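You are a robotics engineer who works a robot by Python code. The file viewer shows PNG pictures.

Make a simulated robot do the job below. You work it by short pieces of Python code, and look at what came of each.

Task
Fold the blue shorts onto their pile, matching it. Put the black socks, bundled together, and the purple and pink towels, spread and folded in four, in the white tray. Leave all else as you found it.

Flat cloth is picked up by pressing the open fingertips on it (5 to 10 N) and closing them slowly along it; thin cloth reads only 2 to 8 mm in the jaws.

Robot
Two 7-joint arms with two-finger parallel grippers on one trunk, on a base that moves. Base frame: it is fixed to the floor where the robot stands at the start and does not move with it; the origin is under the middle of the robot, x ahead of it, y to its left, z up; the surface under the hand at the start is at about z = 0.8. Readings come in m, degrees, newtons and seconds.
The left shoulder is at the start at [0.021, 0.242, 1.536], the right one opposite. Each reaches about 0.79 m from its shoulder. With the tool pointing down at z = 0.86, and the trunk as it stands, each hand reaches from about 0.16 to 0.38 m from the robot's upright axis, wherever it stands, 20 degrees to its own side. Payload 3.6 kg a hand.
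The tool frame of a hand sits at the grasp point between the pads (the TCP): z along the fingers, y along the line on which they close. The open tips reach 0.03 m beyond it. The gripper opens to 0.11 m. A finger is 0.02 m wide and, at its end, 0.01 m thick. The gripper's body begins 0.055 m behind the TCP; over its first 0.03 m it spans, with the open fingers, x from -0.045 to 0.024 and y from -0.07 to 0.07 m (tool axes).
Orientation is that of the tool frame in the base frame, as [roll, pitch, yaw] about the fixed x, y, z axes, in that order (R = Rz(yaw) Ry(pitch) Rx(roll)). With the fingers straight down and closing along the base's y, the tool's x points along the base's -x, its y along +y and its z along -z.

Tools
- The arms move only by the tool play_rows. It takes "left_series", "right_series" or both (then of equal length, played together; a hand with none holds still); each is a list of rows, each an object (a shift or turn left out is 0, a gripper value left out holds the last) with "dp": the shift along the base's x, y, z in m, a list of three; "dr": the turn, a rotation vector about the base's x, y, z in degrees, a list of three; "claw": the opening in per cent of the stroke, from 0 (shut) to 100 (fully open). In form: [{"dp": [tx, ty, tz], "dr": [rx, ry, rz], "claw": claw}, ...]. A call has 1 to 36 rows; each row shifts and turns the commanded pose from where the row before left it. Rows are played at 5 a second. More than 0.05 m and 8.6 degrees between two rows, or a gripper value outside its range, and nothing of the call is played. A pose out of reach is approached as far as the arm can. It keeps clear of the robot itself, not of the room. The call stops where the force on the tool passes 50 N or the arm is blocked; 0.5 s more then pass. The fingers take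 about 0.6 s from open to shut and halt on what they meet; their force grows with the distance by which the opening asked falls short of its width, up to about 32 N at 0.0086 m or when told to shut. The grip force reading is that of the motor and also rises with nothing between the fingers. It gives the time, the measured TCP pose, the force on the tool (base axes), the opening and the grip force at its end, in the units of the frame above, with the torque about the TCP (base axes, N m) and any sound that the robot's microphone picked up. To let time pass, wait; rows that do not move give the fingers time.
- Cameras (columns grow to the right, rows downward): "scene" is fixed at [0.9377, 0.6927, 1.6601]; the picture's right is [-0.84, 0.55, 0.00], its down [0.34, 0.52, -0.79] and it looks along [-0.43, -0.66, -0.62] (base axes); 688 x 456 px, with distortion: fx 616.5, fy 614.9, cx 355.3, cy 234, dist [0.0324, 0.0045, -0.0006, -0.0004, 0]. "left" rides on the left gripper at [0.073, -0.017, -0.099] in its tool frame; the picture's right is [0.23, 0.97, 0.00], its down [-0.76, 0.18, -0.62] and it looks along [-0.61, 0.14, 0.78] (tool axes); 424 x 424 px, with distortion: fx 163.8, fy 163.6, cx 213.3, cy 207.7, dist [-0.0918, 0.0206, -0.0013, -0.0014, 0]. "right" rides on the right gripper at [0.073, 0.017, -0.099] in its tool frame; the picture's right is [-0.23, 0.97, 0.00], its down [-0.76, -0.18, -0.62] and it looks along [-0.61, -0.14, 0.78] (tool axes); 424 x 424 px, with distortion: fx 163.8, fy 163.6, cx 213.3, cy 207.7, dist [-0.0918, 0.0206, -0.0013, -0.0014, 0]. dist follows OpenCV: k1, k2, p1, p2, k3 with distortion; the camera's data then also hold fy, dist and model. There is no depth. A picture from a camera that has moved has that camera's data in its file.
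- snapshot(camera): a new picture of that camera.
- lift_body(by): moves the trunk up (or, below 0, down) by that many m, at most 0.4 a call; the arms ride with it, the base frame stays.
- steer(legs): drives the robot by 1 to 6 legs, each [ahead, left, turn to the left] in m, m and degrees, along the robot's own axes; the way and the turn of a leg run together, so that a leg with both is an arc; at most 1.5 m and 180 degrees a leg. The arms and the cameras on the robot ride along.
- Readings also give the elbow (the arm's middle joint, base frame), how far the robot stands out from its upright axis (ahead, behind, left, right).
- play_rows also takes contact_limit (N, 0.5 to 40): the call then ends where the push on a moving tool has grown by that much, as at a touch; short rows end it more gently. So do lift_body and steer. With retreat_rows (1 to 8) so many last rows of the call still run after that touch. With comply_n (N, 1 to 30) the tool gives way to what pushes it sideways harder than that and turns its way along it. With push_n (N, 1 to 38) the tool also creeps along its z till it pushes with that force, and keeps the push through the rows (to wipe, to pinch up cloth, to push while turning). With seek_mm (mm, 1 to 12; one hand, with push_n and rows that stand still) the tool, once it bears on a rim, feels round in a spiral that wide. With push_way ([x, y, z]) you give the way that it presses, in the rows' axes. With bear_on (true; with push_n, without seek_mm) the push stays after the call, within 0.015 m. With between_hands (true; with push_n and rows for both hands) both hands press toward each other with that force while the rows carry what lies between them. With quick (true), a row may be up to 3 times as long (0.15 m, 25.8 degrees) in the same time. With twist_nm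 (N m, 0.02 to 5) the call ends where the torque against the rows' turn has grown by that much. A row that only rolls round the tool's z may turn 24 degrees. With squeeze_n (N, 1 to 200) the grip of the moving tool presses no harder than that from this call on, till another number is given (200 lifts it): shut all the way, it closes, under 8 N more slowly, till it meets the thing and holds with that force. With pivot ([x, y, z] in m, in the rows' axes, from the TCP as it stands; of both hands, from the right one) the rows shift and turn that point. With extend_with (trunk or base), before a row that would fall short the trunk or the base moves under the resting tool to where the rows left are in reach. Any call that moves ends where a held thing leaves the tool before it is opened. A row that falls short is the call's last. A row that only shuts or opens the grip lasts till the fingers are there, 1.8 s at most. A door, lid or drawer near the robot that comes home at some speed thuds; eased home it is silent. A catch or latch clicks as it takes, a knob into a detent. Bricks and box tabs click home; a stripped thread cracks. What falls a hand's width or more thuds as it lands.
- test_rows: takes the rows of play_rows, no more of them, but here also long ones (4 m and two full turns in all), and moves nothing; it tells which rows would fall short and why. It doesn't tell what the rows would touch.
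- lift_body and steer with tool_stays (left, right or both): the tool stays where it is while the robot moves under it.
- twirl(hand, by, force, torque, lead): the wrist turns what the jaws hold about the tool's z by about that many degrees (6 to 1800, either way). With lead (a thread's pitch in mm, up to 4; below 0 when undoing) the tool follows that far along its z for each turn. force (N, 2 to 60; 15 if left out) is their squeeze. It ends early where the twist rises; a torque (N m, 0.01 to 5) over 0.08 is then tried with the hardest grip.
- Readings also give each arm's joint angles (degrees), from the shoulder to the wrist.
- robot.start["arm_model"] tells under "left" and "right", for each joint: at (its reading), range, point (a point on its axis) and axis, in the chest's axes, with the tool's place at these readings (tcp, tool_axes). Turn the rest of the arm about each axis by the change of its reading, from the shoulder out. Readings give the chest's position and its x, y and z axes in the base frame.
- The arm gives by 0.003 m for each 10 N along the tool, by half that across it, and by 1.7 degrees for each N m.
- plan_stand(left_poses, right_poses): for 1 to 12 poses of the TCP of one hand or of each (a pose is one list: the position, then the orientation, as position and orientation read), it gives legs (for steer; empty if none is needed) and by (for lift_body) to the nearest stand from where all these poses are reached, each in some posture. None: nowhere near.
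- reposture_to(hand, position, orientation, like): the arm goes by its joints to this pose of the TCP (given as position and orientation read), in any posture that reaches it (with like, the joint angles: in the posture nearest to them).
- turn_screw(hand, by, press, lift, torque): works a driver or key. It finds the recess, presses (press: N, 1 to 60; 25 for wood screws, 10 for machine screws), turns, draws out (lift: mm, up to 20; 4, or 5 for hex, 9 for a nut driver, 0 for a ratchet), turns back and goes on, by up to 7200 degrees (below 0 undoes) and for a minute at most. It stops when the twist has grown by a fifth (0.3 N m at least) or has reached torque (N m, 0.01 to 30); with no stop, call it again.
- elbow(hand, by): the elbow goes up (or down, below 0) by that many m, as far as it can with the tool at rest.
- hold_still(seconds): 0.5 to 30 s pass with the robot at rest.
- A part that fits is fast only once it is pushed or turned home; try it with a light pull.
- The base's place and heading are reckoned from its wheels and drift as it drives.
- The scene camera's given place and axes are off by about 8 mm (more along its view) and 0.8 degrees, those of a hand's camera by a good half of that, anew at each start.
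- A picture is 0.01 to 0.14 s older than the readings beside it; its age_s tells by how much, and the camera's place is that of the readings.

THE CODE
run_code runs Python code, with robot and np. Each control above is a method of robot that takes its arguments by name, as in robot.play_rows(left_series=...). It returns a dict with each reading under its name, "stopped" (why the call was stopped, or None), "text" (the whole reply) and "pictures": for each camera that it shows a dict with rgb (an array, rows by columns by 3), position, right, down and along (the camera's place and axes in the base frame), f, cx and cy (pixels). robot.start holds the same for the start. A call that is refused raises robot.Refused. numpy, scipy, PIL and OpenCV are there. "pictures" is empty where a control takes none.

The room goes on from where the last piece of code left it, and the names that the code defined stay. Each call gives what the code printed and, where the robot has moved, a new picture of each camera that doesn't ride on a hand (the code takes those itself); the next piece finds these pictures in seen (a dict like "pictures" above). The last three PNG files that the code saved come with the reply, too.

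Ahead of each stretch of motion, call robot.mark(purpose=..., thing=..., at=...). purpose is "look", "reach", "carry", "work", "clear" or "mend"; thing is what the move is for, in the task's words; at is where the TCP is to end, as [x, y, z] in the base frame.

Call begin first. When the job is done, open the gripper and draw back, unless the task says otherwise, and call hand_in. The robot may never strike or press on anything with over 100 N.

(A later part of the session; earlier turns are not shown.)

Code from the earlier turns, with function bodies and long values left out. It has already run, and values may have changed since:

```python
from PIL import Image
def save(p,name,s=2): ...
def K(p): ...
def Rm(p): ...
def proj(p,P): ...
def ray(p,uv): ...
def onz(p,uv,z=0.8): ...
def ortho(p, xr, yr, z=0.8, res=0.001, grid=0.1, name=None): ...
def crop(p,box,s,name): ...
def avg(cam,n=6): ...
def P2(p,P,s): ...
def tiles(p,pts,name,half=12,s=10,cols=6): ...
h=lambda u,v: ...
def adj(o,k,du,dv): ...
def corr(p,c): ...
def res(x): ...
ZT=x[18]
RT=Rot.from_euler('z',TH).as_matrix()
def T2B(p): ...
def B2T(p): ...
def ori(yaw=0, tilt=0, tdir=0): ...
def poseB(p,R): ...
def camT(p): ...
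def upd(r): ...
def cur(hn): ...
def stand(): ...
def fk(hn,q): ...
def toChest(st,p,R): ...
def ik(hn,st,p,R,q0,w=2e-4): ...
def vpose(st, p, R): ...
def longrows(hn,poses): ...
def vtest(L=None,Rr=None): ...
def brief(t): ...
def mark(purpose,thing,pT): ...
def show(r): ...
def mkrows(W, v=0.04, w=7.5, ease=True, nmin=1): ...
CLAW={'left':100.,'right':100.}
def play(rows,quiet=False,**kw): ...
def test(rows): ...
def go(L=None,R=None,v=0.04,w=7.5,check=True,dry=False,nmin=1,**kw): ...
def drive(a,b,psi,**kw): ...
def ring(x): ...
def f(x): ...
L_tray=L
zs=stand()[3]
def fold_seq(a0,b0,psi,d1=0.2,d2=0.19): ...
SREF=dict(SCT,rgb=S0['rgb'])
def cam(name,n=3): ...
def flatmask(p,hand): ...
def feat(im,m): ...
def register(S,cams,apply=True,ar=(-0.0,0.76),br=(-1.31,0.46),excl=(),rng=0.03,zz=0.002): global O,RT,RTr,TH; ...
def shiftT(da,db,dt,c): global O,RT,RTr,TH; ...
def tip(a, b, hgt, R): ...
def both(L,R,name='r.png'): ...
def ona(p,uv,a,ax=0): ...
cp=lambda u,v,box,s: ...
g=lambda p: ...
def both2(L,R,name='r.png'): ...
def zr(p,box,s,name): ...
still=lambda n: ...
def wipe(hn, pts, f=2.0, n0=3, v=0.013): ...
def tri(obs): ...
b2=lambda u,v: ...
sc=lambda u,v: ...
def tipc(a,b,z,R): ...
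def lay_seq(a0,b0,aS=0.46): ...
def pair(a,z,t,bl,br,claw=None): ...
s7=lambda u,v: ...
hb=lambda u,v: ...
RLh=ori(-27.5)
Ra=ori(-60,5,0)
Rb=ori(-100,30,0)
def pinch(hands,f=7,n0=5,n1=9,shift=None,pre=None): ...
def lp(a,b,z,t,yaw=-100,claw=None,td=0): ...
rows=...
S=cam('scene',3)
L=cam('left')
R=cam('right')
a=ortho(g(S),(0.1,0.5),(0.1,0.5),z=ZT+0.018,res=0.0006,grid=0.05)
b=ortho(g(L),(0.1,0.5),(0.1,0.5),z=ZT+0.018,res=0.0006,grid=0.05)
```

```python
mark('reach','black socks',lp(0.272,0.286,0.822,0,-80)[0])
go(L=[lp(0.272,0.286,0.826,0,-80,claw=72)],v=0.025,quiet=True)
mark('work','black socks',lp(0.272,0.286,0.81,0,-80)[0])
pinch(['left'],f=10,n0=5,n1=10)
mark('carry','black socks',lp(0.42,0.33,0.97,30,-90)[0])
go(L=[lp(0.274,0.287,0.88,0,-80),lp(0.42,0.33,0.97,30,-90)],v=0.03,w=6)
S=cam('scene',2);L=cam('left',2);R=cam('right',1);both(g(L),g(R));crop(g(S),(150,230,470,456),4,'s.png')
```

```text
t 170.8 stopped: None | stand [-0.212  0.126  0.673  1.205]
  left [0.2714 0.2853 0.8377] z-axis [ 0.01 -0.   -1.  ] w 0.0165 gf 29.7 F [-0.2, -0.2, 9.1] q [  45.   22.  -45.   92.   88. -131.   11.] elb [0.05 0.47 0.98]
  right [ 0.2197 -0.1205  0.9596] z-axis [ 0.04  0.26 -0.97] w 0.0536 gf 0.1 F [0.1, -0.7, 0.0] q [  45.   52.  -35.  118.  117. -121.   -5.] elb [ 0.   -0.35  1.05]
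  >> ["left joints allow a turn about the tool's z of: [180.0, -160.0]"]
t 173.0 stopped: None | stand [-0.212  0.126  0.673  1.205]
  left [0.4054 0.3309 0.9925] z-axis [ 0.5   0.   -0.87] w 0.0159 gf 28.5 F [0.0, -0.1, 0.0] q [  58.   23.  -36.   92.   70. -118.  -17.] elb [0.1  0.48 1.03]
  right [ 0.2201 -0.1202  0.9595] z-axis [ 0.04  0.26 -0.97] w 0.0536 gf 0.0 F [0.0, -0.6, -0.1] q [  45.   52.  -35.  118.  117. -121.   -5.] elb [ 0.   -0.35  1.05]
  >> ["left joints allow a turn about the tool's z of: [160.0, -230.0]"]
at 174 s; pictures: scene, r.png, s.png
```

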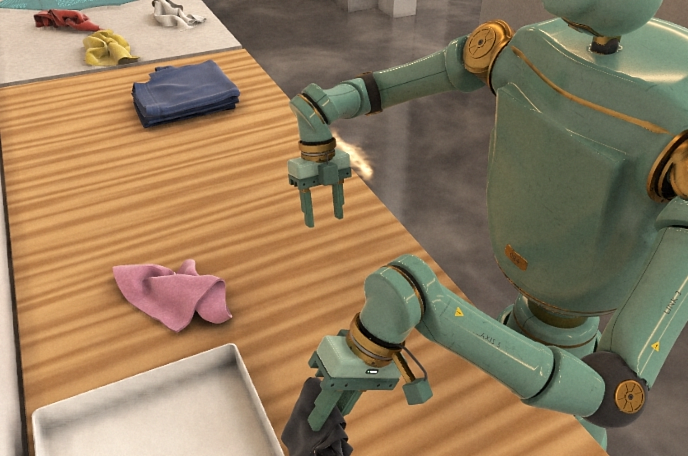

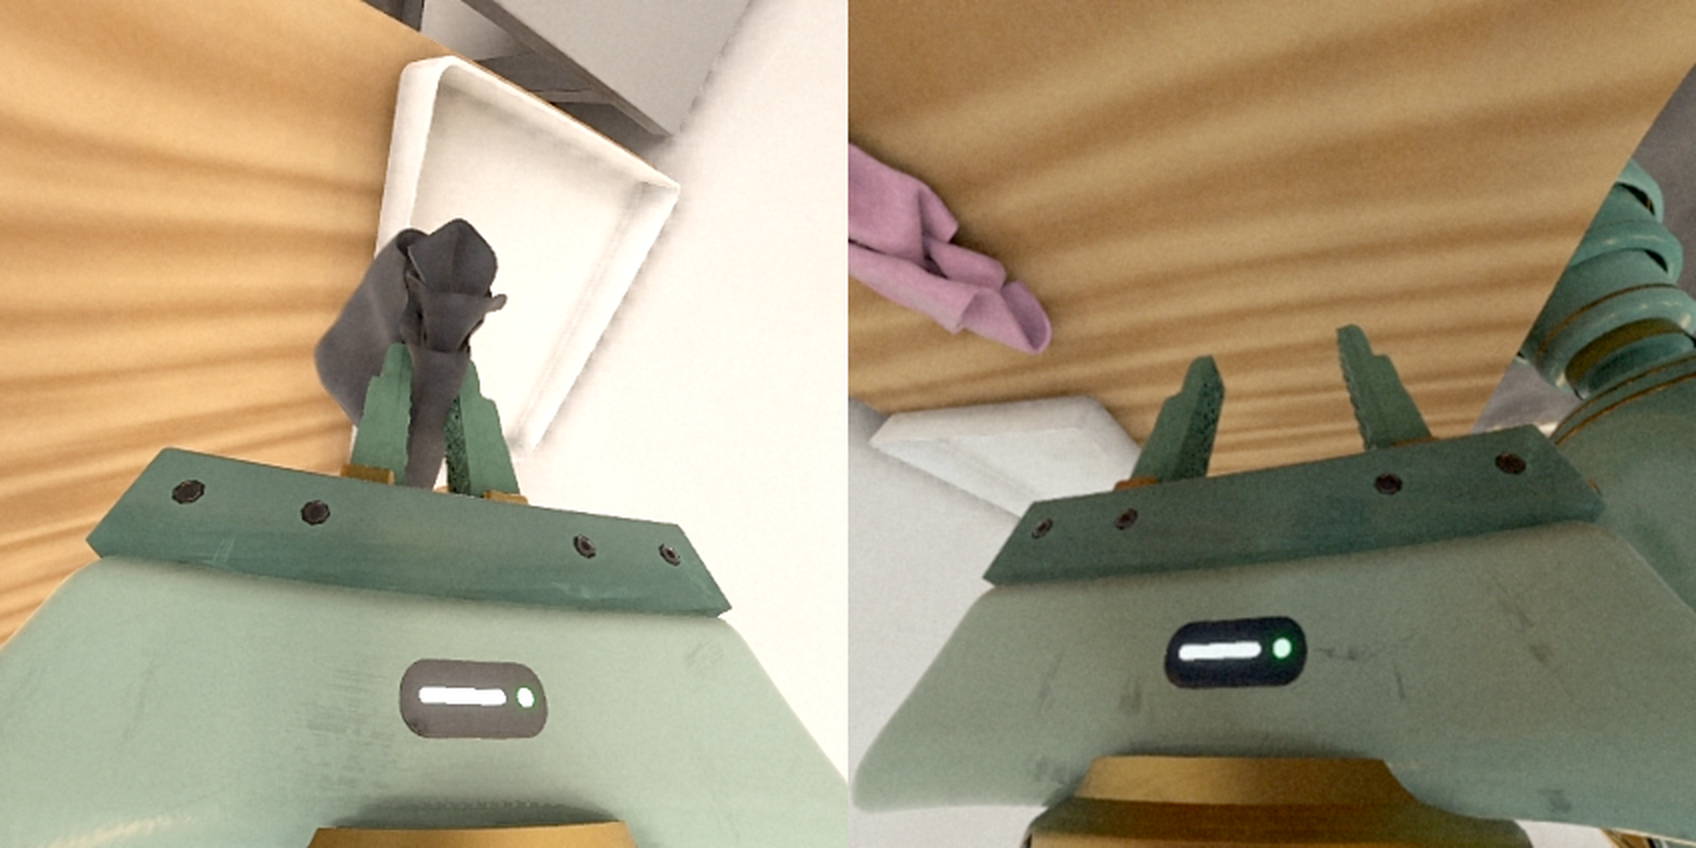

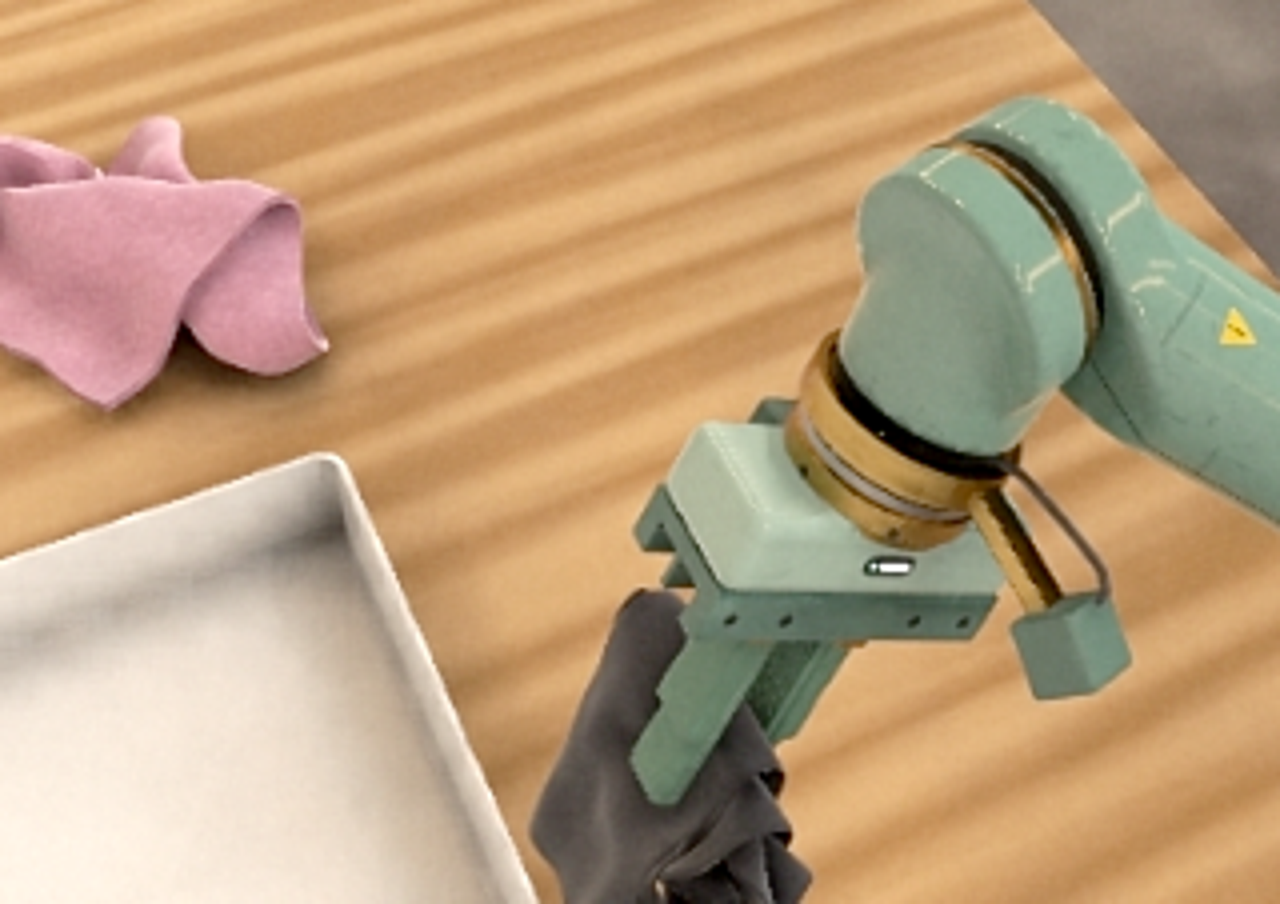

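```python
print(tri([(SREF,h(468,687)),(L_tray,h(222,362))]))
print(tri([(SREF,h(65,826)),(L,h(528,455))]))
print(tri([(L,h(448,55)),(L_tray,h(634,404))]))
for z in(0.835,0.845): print(onz(L,[h(448,55),h(681,186),h(528,455)],z)[:,:2].round(3).tolist(),onz(SREF,[h(468,687),h(65,826)],z)[:,:2].round(3).tolist())
def sock_seq(st,b=0.385):
    return [(st,)+lp(*x,-90)[:2] for x in [(0.52,b,0.97,40),(0.655,b,0.94,55),(0.65,b,0.89,55),(0.61,b,0.852,50),(0.575,b,0.835,42)]]
for a0 in(-0.13,-0.14,-0.15):
    print(a0,brief(vtest(sock_seq((a0,0.15,0,zs)))), '|',brief(vtest(sock_seq((a0,0.20,-12,zs)))))
```

```text
(array([0.4592, 0.0404, 0.8459]), [0.0004, 0.0004])
(array([0.7764, 0.0425, 0.847 ]), [0.0011, 0.0011])
(array([0.4699, 0.4602, 0.8426]), [0.0002, 0.0002])
[[0.474, 0.462], [0.804, 0.463], [0.799, 0.025]] [[0.457, 0.03], [0.779, 0.03]]
[[0.468, 0.46], [0.784, 0.461], [0.779, 0.041]] [[0.459, 0.039], [0.777, 0.039]]
-0.13 every row is in reach | every row is in reach
-0.14 every row is in reach | every row is in reach
-0.15 every row is in reach | every row is in reach
at 174 s; pictures: scene
```

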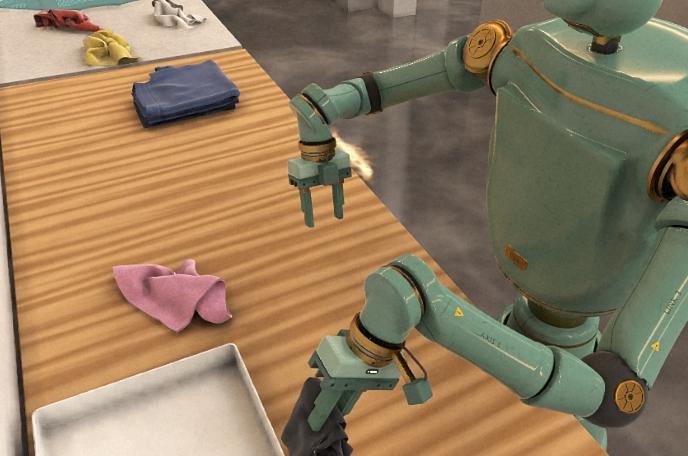

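```python
SQ=[(0.58,0.388,0.965,48),(0.70,0.388,0.925,60),(0.70,0.388,0.88,60),(0.67,0.388,0.85,58),(0.635,0.388,0.836,55)]
for st in [(-0.135,0.15,0,zs),(-0.125,0.15,0,zs),(-0.135,0.19,-10,zs)]:
    print(st,brief(vtest([(st,)+lp(*x,-90)[:2] for x in SQ])))
mark('carry','black socks',lp(0.49,0.36,0.97,30,-90)[0])
r=drive(-0.135,0.165,-8)
S=cam('scene',2);L=cam('left',2);R=cam('right',2)
ortho(g(L),(0.3,0.85),(-0.05,0.55),z=0.846,res=0.0008,grid=0.05,name='l.png');
register(S,{'left':L,'right':R},apply=False)
```

```text
(-0.135, 0.15, 0, 1.205) l row 3, 4, 5 the arm is stretched 0.023/0.0
(-0.125, 0.15, 0, 1.205) every row is in reach
(-0.135, 0.19, -10, 1.205) every row is in reach
t 175.3 stopped: None | stand [-0.133  0.165 -7.827  1.205]
  left [0.5011 0.277  0.9929] z-axis [ 0.49 -0.07 -0.87] w 0.0159 gf 28.1 F [-0.1, -0.2, 0.0] q [  58.   23.  -36.   92.   70. -118.  -17.] elb [0.22 0.47 1.03]
  right [ 0.2535 -0.1424  0.9596] z-axis [ 0.08  0.25 -0.97] w 0.0536 gf 0.0 F [-0.2, -0.9, 0.2] q [  45.   52.  -35.  118.  117. -121.   -5.] elb [ 0.01 -0.34  1.05]
register: da 0.0000 db -0.0017 dpsi -0.02 about [ 0.3195 -0.019 ] ncc 0.93 18418
at 176 s; pictures: scene, l.png
```

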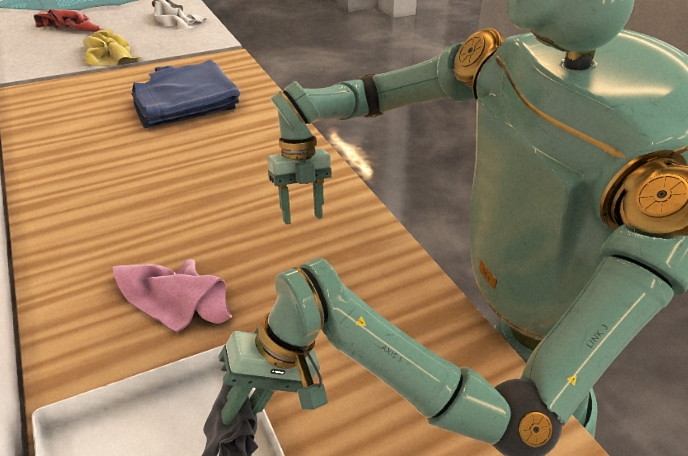

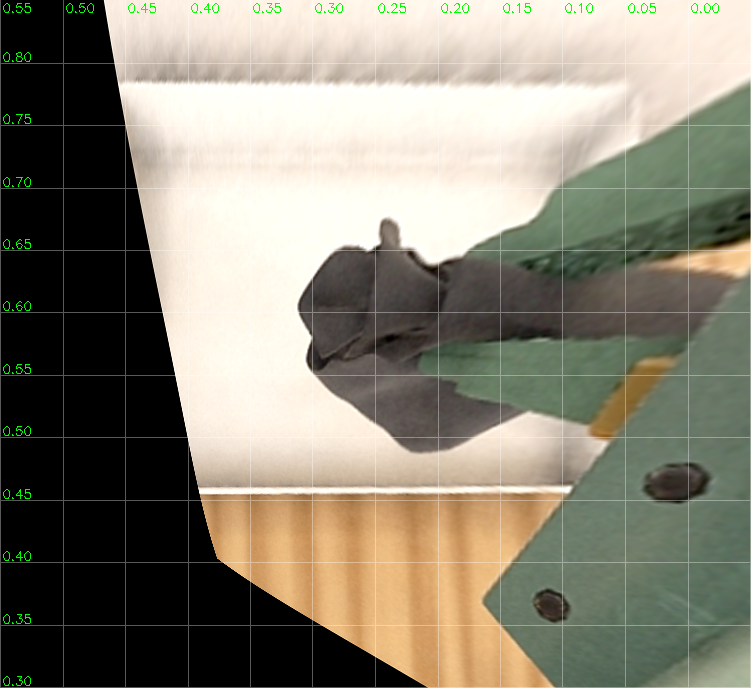

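```python
mark('carry','black socks',lp(*SQ[-1],-90)[0])
go(L=[lp(*x,-90) for x in SQ[:4]],v=0.025,w=5,quiet=True)
go(L=[lp(*SQ[4],-90)],v=0.01,w=3,contact_limit=8)
L=cam('left',2);save(g(L),'l.png')
```

```text
t 181.1 stopped: None | stand [-0.133  0.165 -7.727  1.206]
  left [0.6104 0.3881 0.8538] z-axis [ 0.82  0.   -0.57] w 0.0154 gf 26.9 F [0.3, -0.4, 0.2] q [ 48.  25. -36.  61.  21. -45. -39.] elb [0.18 0.48 1.  ]
  right [ 0.2541 -0.1421  0.9594] z-axis [ 0.08  0.25 -0.97] w 0.0536 gf 0.0 F [-0.2, -0.4, -0.1] q [  45.   52.  -35.  118.  117. -121.   -5.] elb [ 0.01 -0.34  1.05]
  >> ["left joints allow a turn about the tool's z of: [220.0, -360.0]"]
at 181 s; pictures: scene, l.png
```

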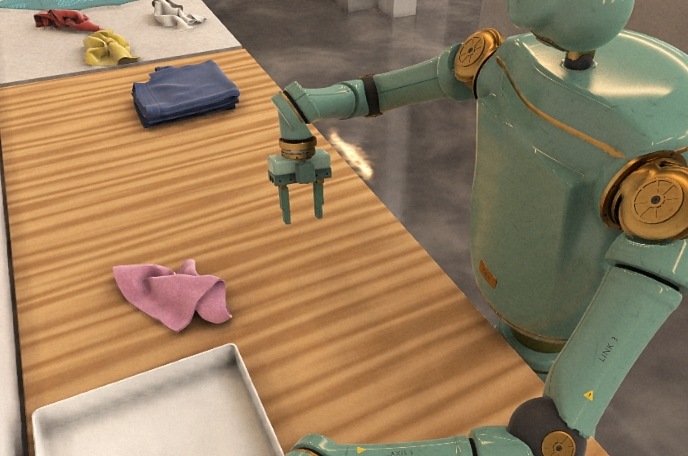

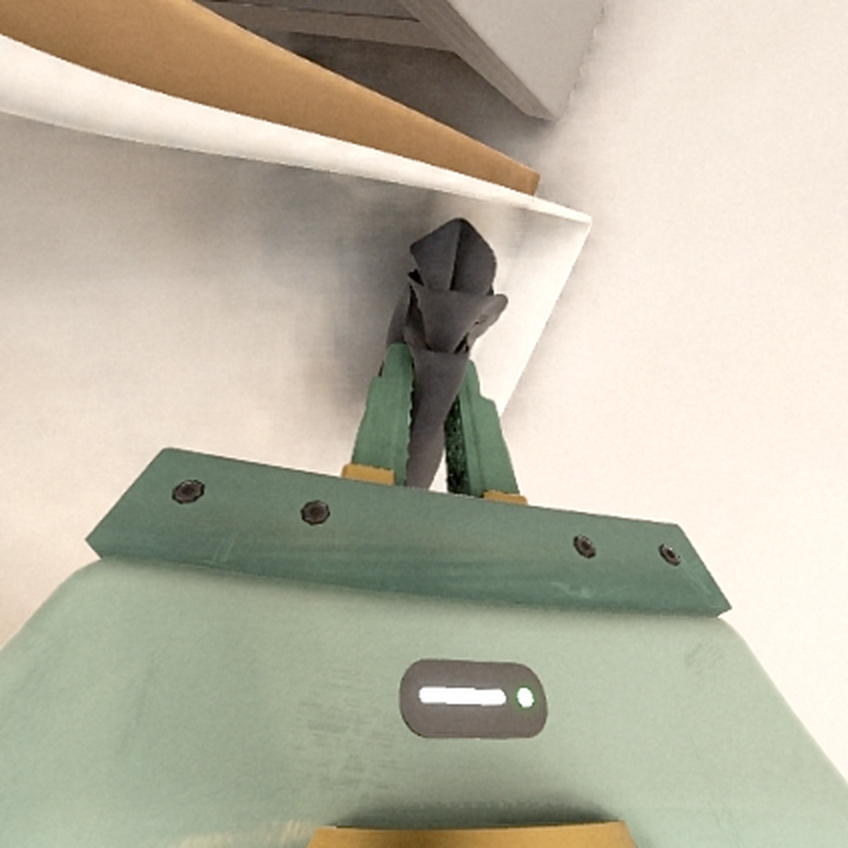

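```python
mark('clear','black socks',lp(0.50,0.36,0.98,25,-60)[0])
CLAW['left']=15
go(L=[lp(0.633,0.388,0.836,55,-90,claw=36)],nmin=3,quiet=True)
go(L=[lp(0.60,0.388,0.848,55,-90,claw=38),lp(0.57,0.388,0.88,50,-90,claw=40),lp(0.52,0.36,0.97,28,-50,claw=50)],v=0.025,w=7)
S=cam('scene',4);L=cam('left',4);save(g(L),'l.png');L_s=L
ortho(g(L),(0.4,0.85),(0.1,0.55),z=0.82,res=0.0006,grid=0.05,name='r.png');
```

```text
t 184.9 stopped: None | stand [-0.133  0.165 -7.727  1.205]
  left [0.5056 0.3594 0.9966] z-axis [ 0.47  0.01 -0.88] w 0.0557 gf 0.0 F [0.0, -0.2, 0.0] q [  50.   16.  -12.   93.   63. -132.   16.] elb [0.2  0.44 1.  ]
  right [ 0.2541 -0.1422  0.9593] z-axis [ 0.08  0.25 -0.97] w 0.0536 gf 0.1 F [-0.2, -0.6, 0.1] q [  45.   52.  -35.  118.  117. -121.   -5.] elb [ 0.01 -0.34  1.05]
  >> ["left joints allow a turn about the tool's z of: [200.0, -200.0]"]
at 185 s; pictures: scene, l.png, r.png
```

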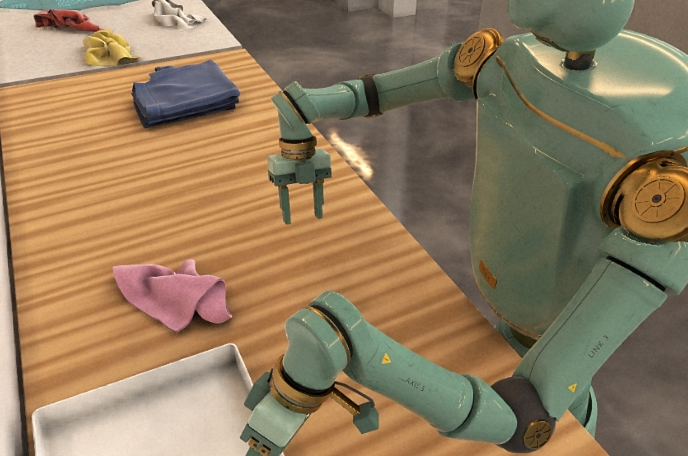

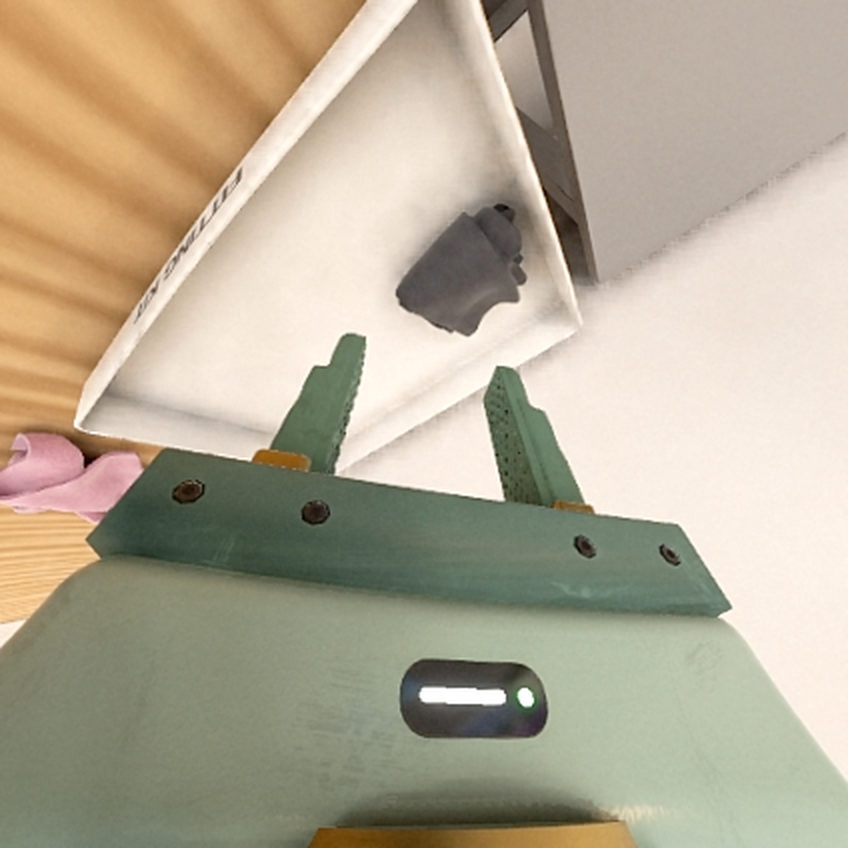

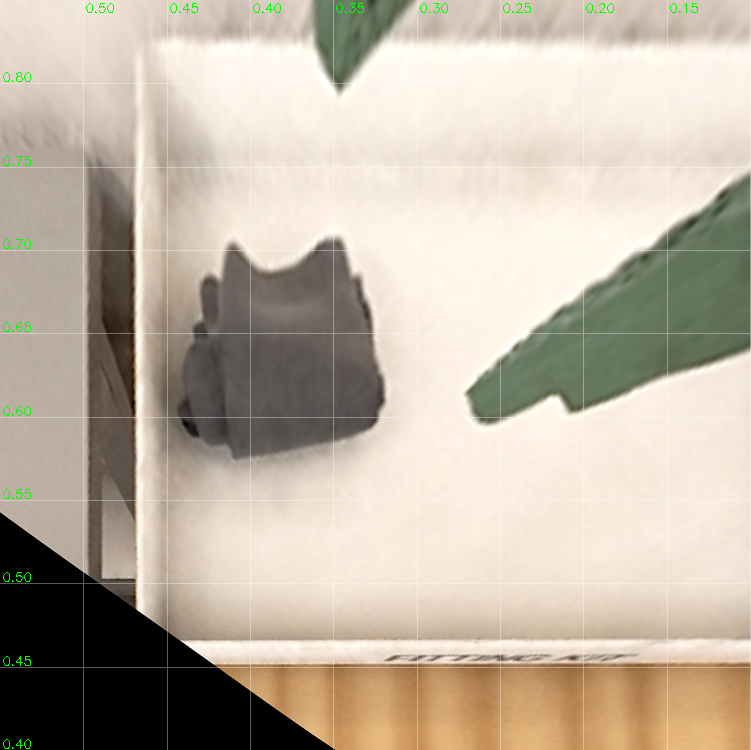

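```python
mark('reach','purple towel',[0.40,0.33,1.12])
go(L=[([0.40,0.33,1.12],ori(-8,12,-8),50)],R=[([0.30,-0.10,1.10],ori(60,22,60),50)],quiet=True)
mark('reach','purple towel',[0.2,1.6,1.12])
s0=stand()
def leg(s0,a,b,psi):
    th=np.radians(psi-s0[2]); c,s_=np.cos(np.radians(s0[2])),np.sin(np.radians(s0[2]))
    d=np.array([[c,s_],[-s_,c]])@np.array([a-s0[0],b-s0[1]])
    if abs(th)>1e-3: d=np.linalg.solve(np.array([[np.sin(th),-(1-np.cos(th))],[1-np.cos(th),np.sin(th)]])/th,d)
    return [float(d[0]),float(d[1]),float(np.degrees(th))]
def route(pts,**kw):
    s=stand(); legs=[]
    for p in pts: legs.append(leg(s,*p)); s=p
    r=upd(robot.steer(legs=legs,**kw)); show(r); return r
r=route([(-0.33,0.2,0),(-0.31,1.50,0)])
L=cam('left',5);R=cam('right',5);both2(L,R)
a=ortho(g(L),(-0.1,0.7),(1.2,2.1),z=0.80,res=0.0011,grid=0.1);b=ortho(g(R),(-0.1,0.7),(1.2,2.1),z=0.80,res=0.0011,grid=0.1)
Image.fromarray(np.hstack([a,b])).save('l.png')
```

```text
t 195.6 stopped: None | stand [-0.301  1.458  0.273  1.205]
  left [0.2096 1.6968 1.1205] z-axis [ 0.21  0.   -0.98] w 0.0557 gf 0.0 F [-0.1, -0.2, 0.2] q [  88.   44.  -58.  104.  134. -141.  109.] elb [0.01 1.9  1.18]
  right [0.1696 1.2567 1.0998] z-axis [ 0.14  0.34 -0.93] w 0.0536 gf 0.0 F [-0.1, -0.7, 0.0] q [  74.   48.  -45.  113.  132. -123.   33.] elb [-0.02  1.    1.13]
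at 196 s; pictures: scene, r.png, l.png
```

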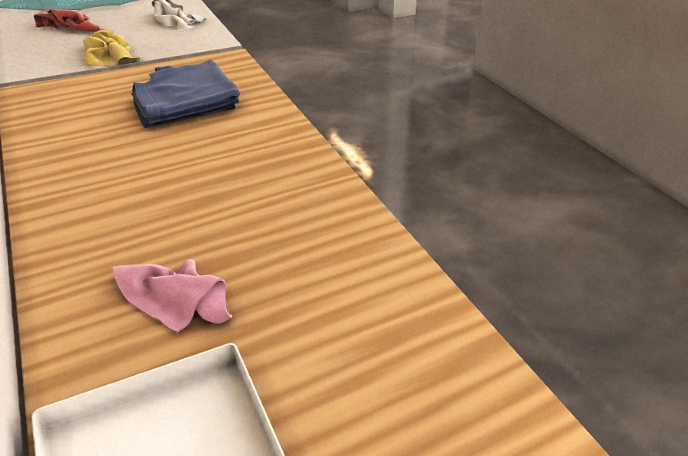

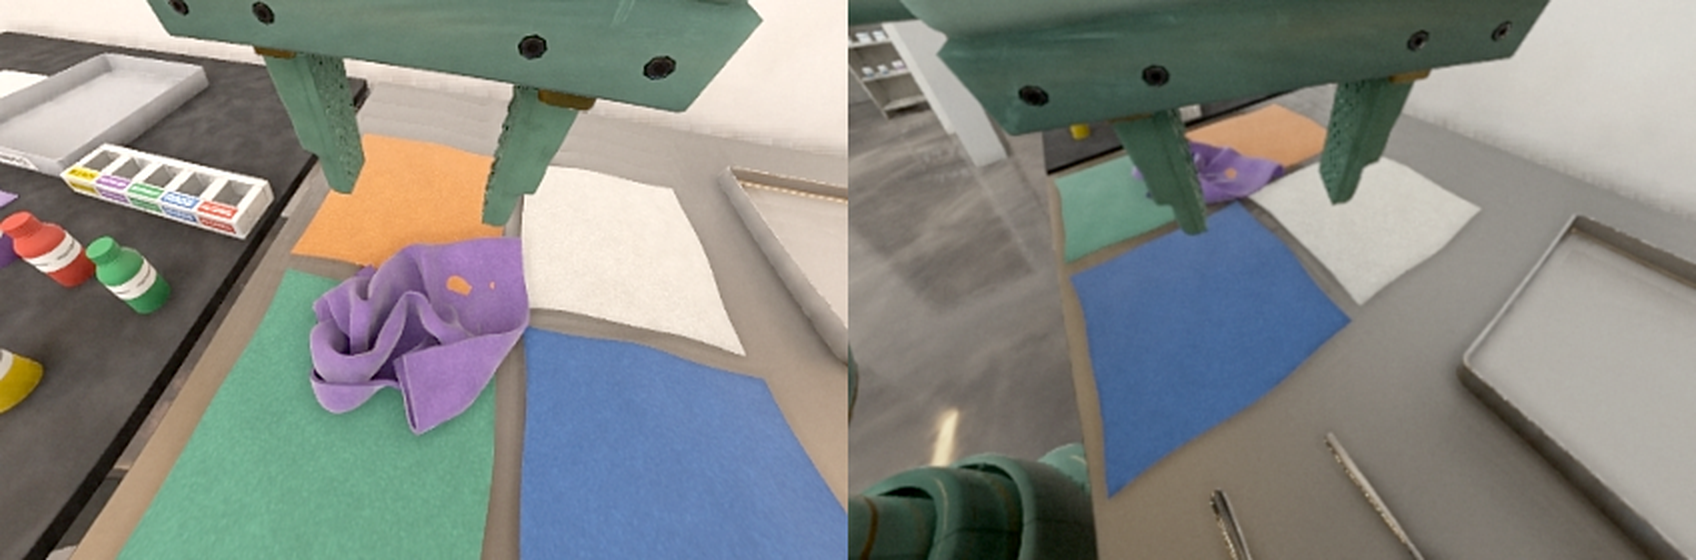

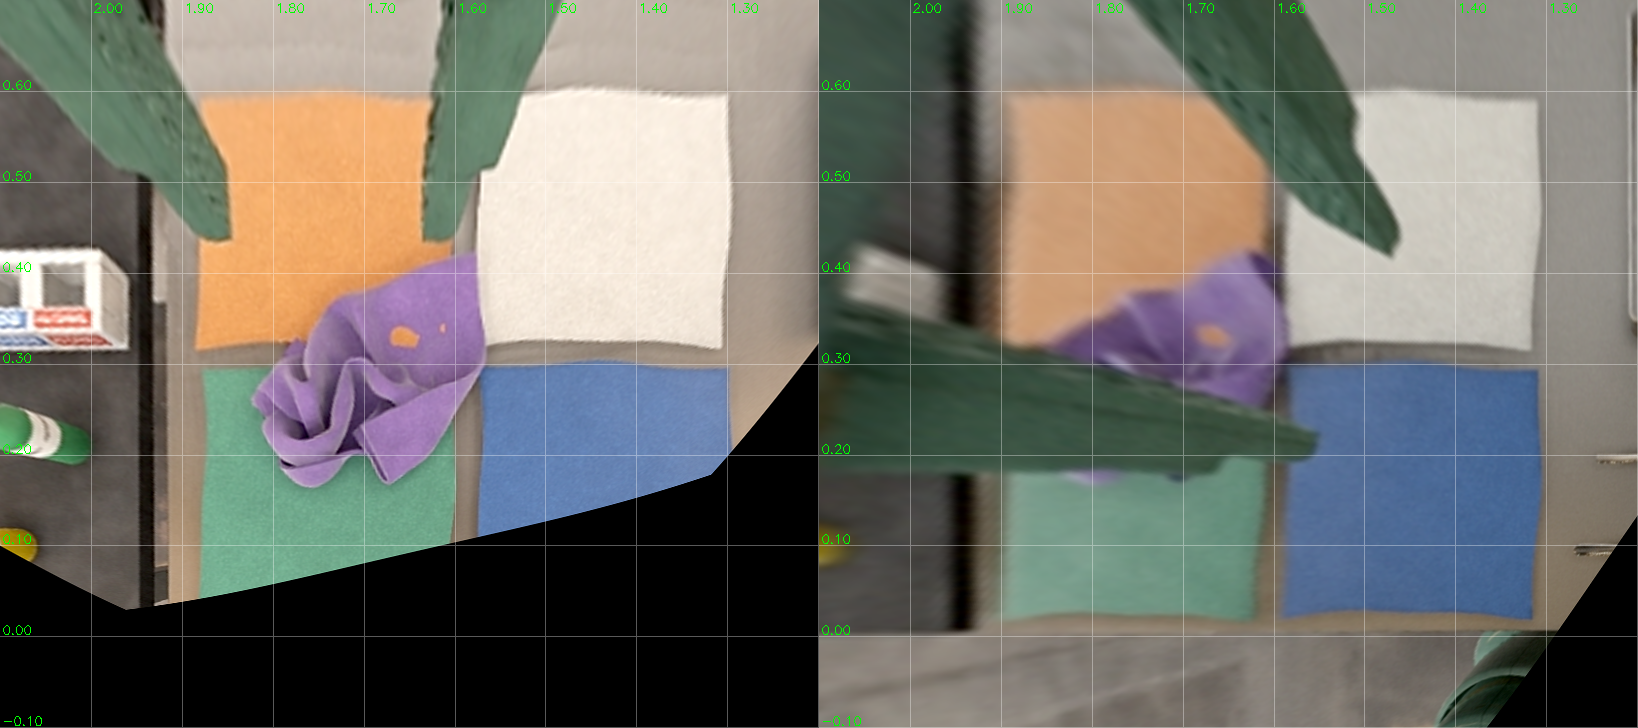

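```python
L=cam('left',10);R=cam('right',10); L_p=L;R_p=R
Image.fromarray(L['rgb']).crop((150,55,280,175)).resize((1300,1200),Image.BICUBIC).rotate(180).save('l.png')
Image.fromarray(g(R)['rgb']).crop((195,160,295,220)).resize((1400,840),Image.BICUBIC).rotate(180).save('r.png')
```

```text
at 196 s; pictures: l.png, r.png
```

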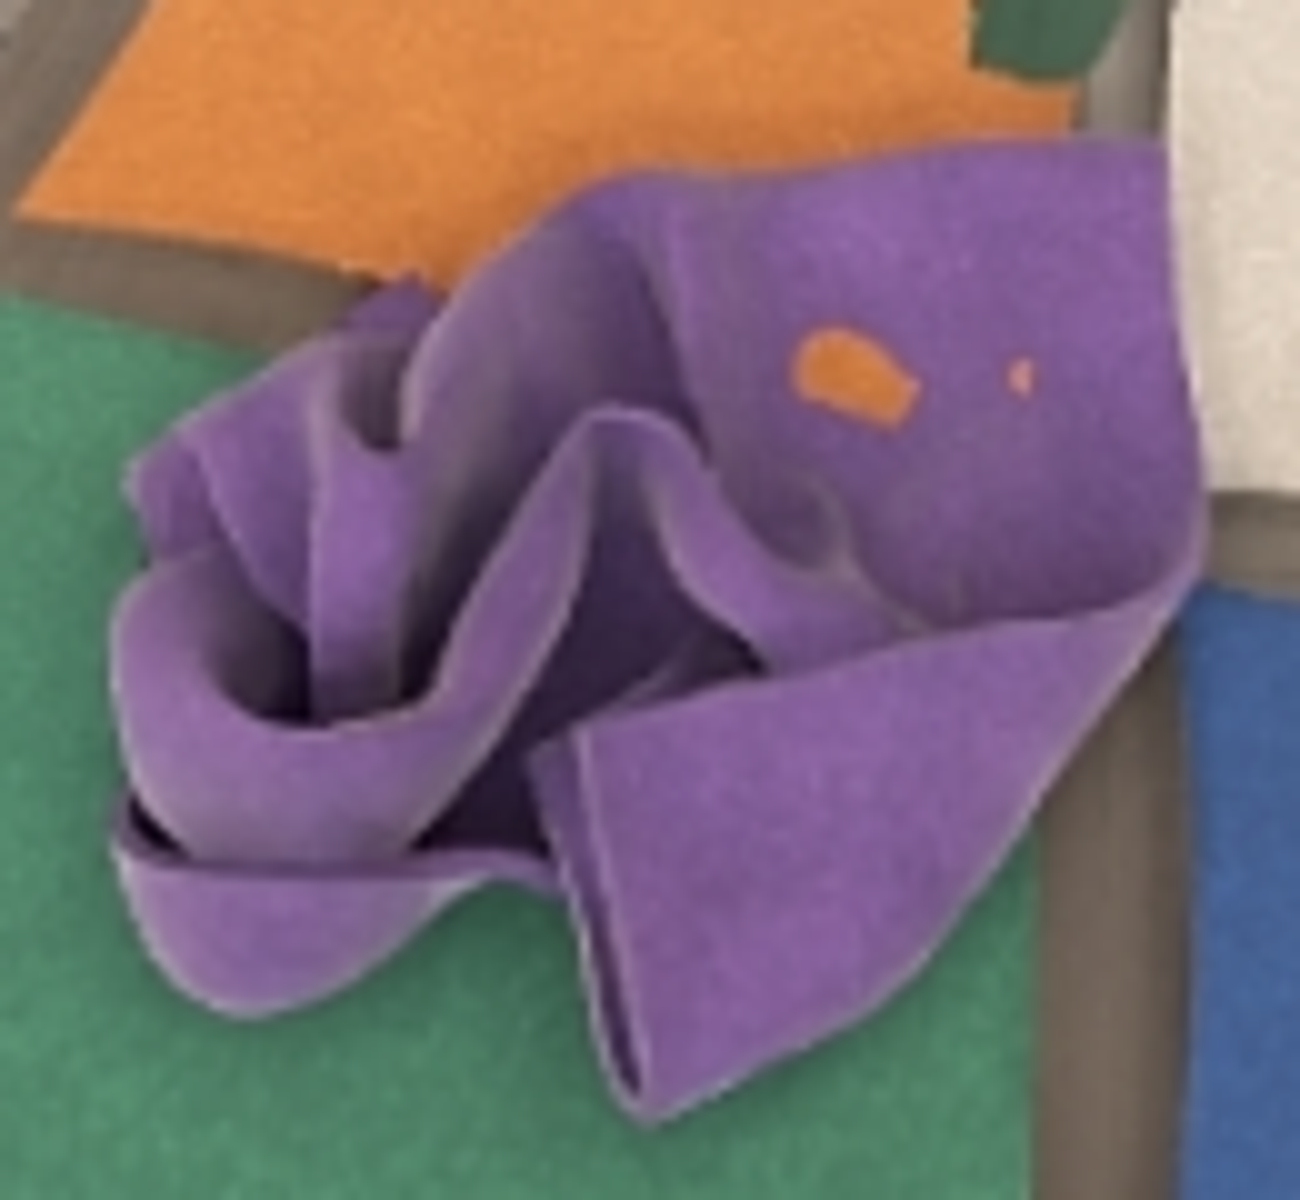

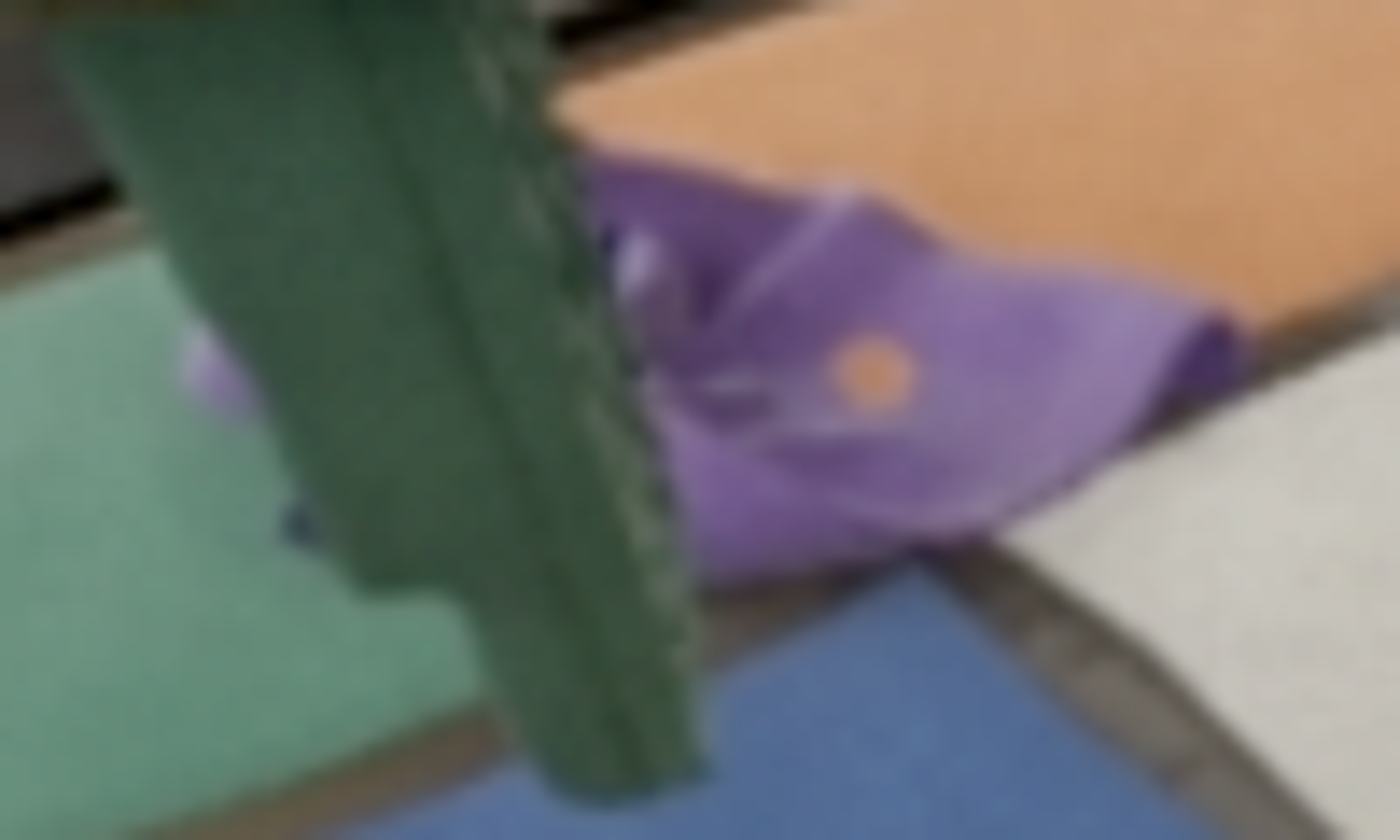

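```python
zp=lambda u,v,box,s:(box[2]-(u+.5)/s-.5,box[3]-(v+.5)/s-.5)   # pixel of a crop that was turned by 180 degrees
bx=(150,55,280,175)
print(onz(L_p,[zp(580,730,bx,10)],0.825))
Rg=ori(-35,0,0)
mark('reach','purple towel',tipc(0.2,1.69,0.90,Rg))
go(L=[(tipc(0.20,1.69,0.905,Rg),Rg,42)])
L=cam('left',8)
Image.fromarray(L['rgb']).crop((110,60,330,240)).resize((1320,1080),Image.BICUBIC).rotate(180).save('l.png')
```

```text
[[0.2251 1.7008 0.825 ]]
t 197.4 stopped: None | stand [-0.301  1.458  0.273  1.206]
  left [0.1998 1.6908 0.9343] z-axis [-0. -0. -1.] w 0.0458 gf 0.1 F [-0.2, -0.4, 0.0] q [  59.   38.  -50.   98.  112. -135.   61.] elb [-0.02  1.87  1.06]
  right [0.1698 1.2573 1.1001] z-axis [ 0.14  0.34 -0.93] w 0.0536 gf 0.0 F [-0.2, -0.6, -0.1] q [  74.   48.  -45.  113.  132. -123.   33.] elb [-0.02  1.    1.13]
  >> ["left joints allow a turn about the tool's z of: [240.0, -120.0]"]
at 197 s; pictures: scene, l.png
```

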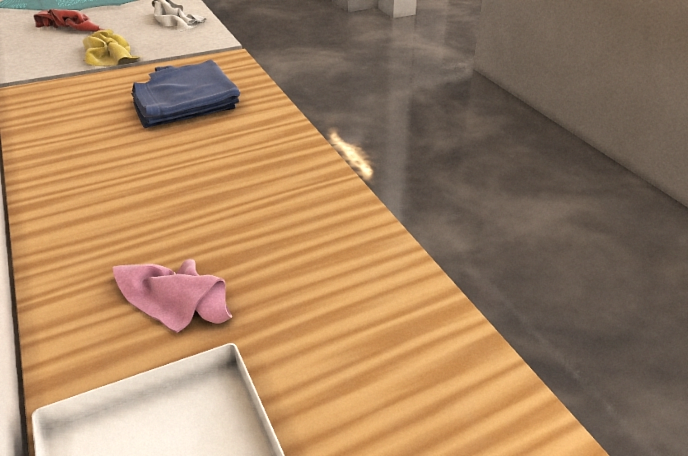

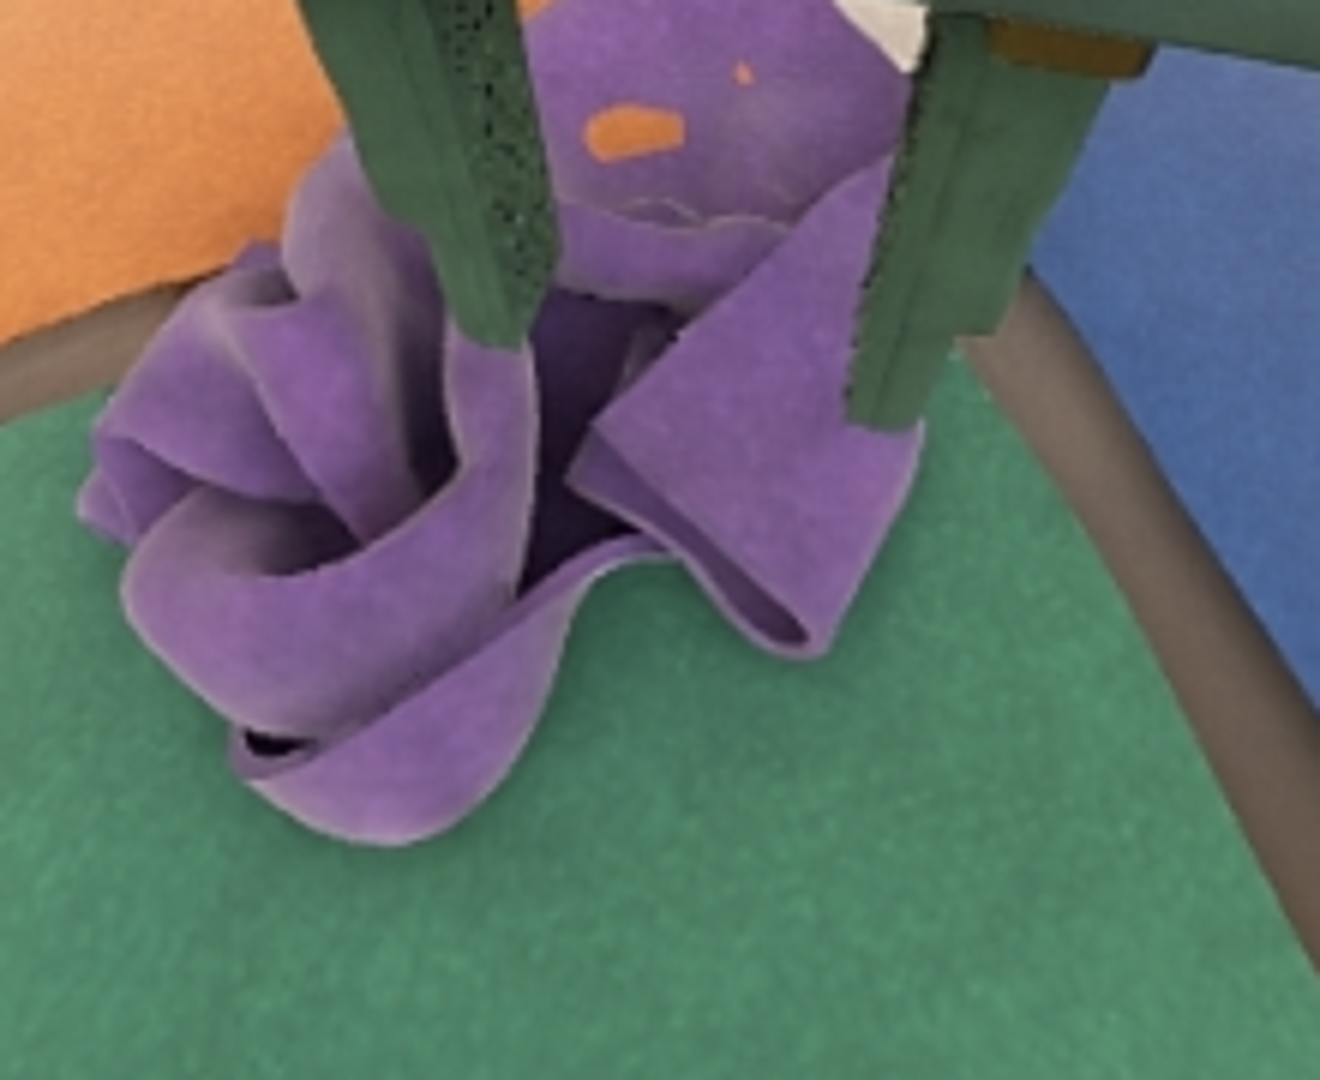

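```python
b2x=(110,60,330,240)
for n,p1,p2 in [('corner',(578,730),(595,425)),('under',(530,762),(568,482)),('fold',(650,1118),(815,655)),('orange',(855,375),(635,132)),('left',(118,840),(238,768))]:
    print(n,tri([(L_p,zp(*p1,bx,10)),(L,zp(*p2,b2x,6))]))
ortho(L,(0.1,0.45),(1.52,1.87),z=0.825,res=0.0004,grid=0.025,name='l.png');
```

```text
corner (array([0.2234, 1.7017, 0.8335]), [0.0013, 0.0013])
under (array([0.2191, 1.7108, 0.8191]), [0.0014, 0.0014])
fold (array([0.1693, 1.6717, 0.7954]), [0.0002, 0.0002])
orange (array([0.3299, 1.6562, 0.8003]), [0.0009, 0.0009])
left (array([0.1739, 1.7718, 0.8706]), [0.0014, 0.0014])
at 197 s; pictures: l.png
```

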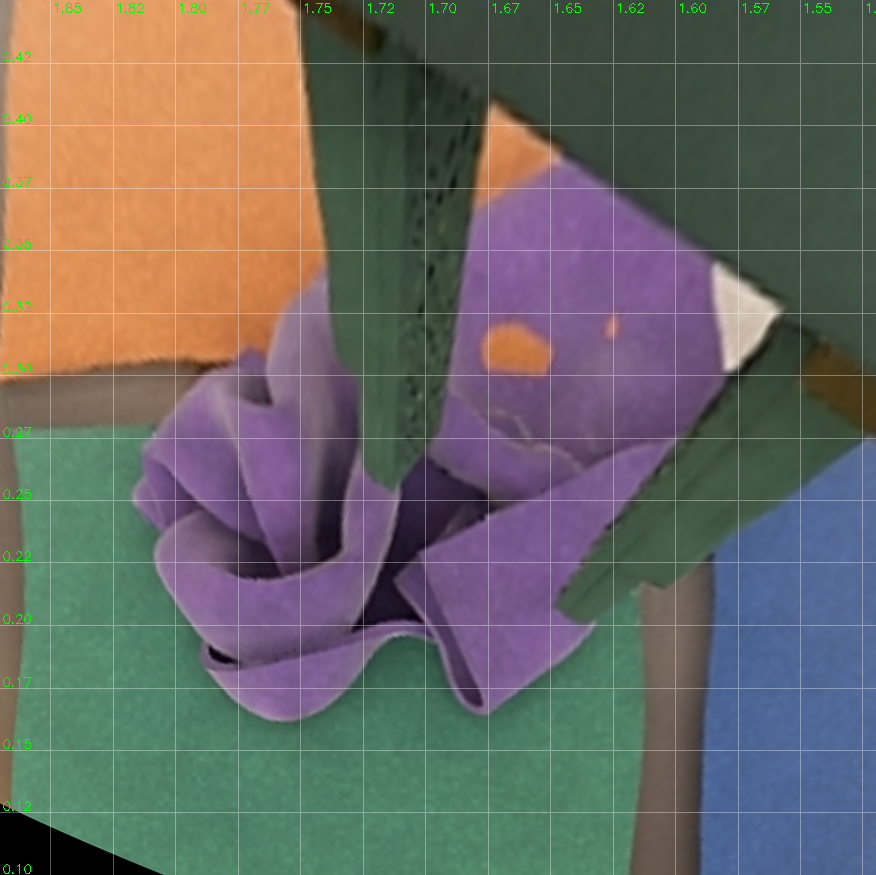

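```python
c=np.array([0.2234,1.7017])-0.013*np.array([0.574,0.819])
mark('reach','purple towel',tipc(*c,0.821,Rg))
go(L=[(tipc(*c,0.86,Rg),Rg,38),(tipc(*c,0.821,Rg),Rg,38)],v=0.022)
L=cam('left',3);zr(L,(110,60,330,240),4,'s.png')
mark('work','purple towel',tipc(*c,0.821,Rg))
dd=RT@np.array([-0.574,-0.819,0])*0.0015
play({'left_series':[{'dp':list(map(float,dd)),'claw':k} for k in (30,22,14,0,0)]})
L=cam('left',3);zr(L,(110,60,330,240),4,'l.png')
```

```text
t 199.0 stopped: None | stand [-0.301  1.458  0.273  1.205]
  left [0.216  1.6902 0.8509] z-axis [-0. -0. -1.] w 0.0397 gf 0.0 F [0.0, -0.2, 0.0] q [  50.   30.  -45.   87.   93. -125.   45.] elb [-0.03  1.84  1.01]
  right [0.1698 1.2572 1.1   ] z-axis [ 0.14  0.34 -0.93] w 0.0536 gf 0.0 F [-0.3, -0.6, -0.1] q [  74.   48.  -45.  113.  132. -123.   33.] elb [-0.02  1.    1.13]
  >> ["left joints allow a turn about the tool's z of: [210.0, -120.0]"]
t 200.4 stopped: None | stand [-0.301  1.458  0.273  1.205]
  left [0.2112 1.6848 0.8514] z-axis [ 0.  0. -1.] w 0.007 gf 22.4 F [0.0, 0.1, 0.6] q [  49.   31.  -46.   89.   92. -125.   46.] elb [-0.03  1.84  1.01]
  right [0.1698 1.2573 1.1   ] z-axis [ 0.14  0.34 -0.93] w 0.0536 gf 0.0 F [-0.2, -0.6, 0.1] q [  74.   48.  -45.  113.  132. -123.   33.] elb [-0.02  1.    1.13]
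  >> ["left joints allow a turn about the tool's z of: [210.0, -120.0]"]
at 200 s; pictures: scene, s.png, l.png
```

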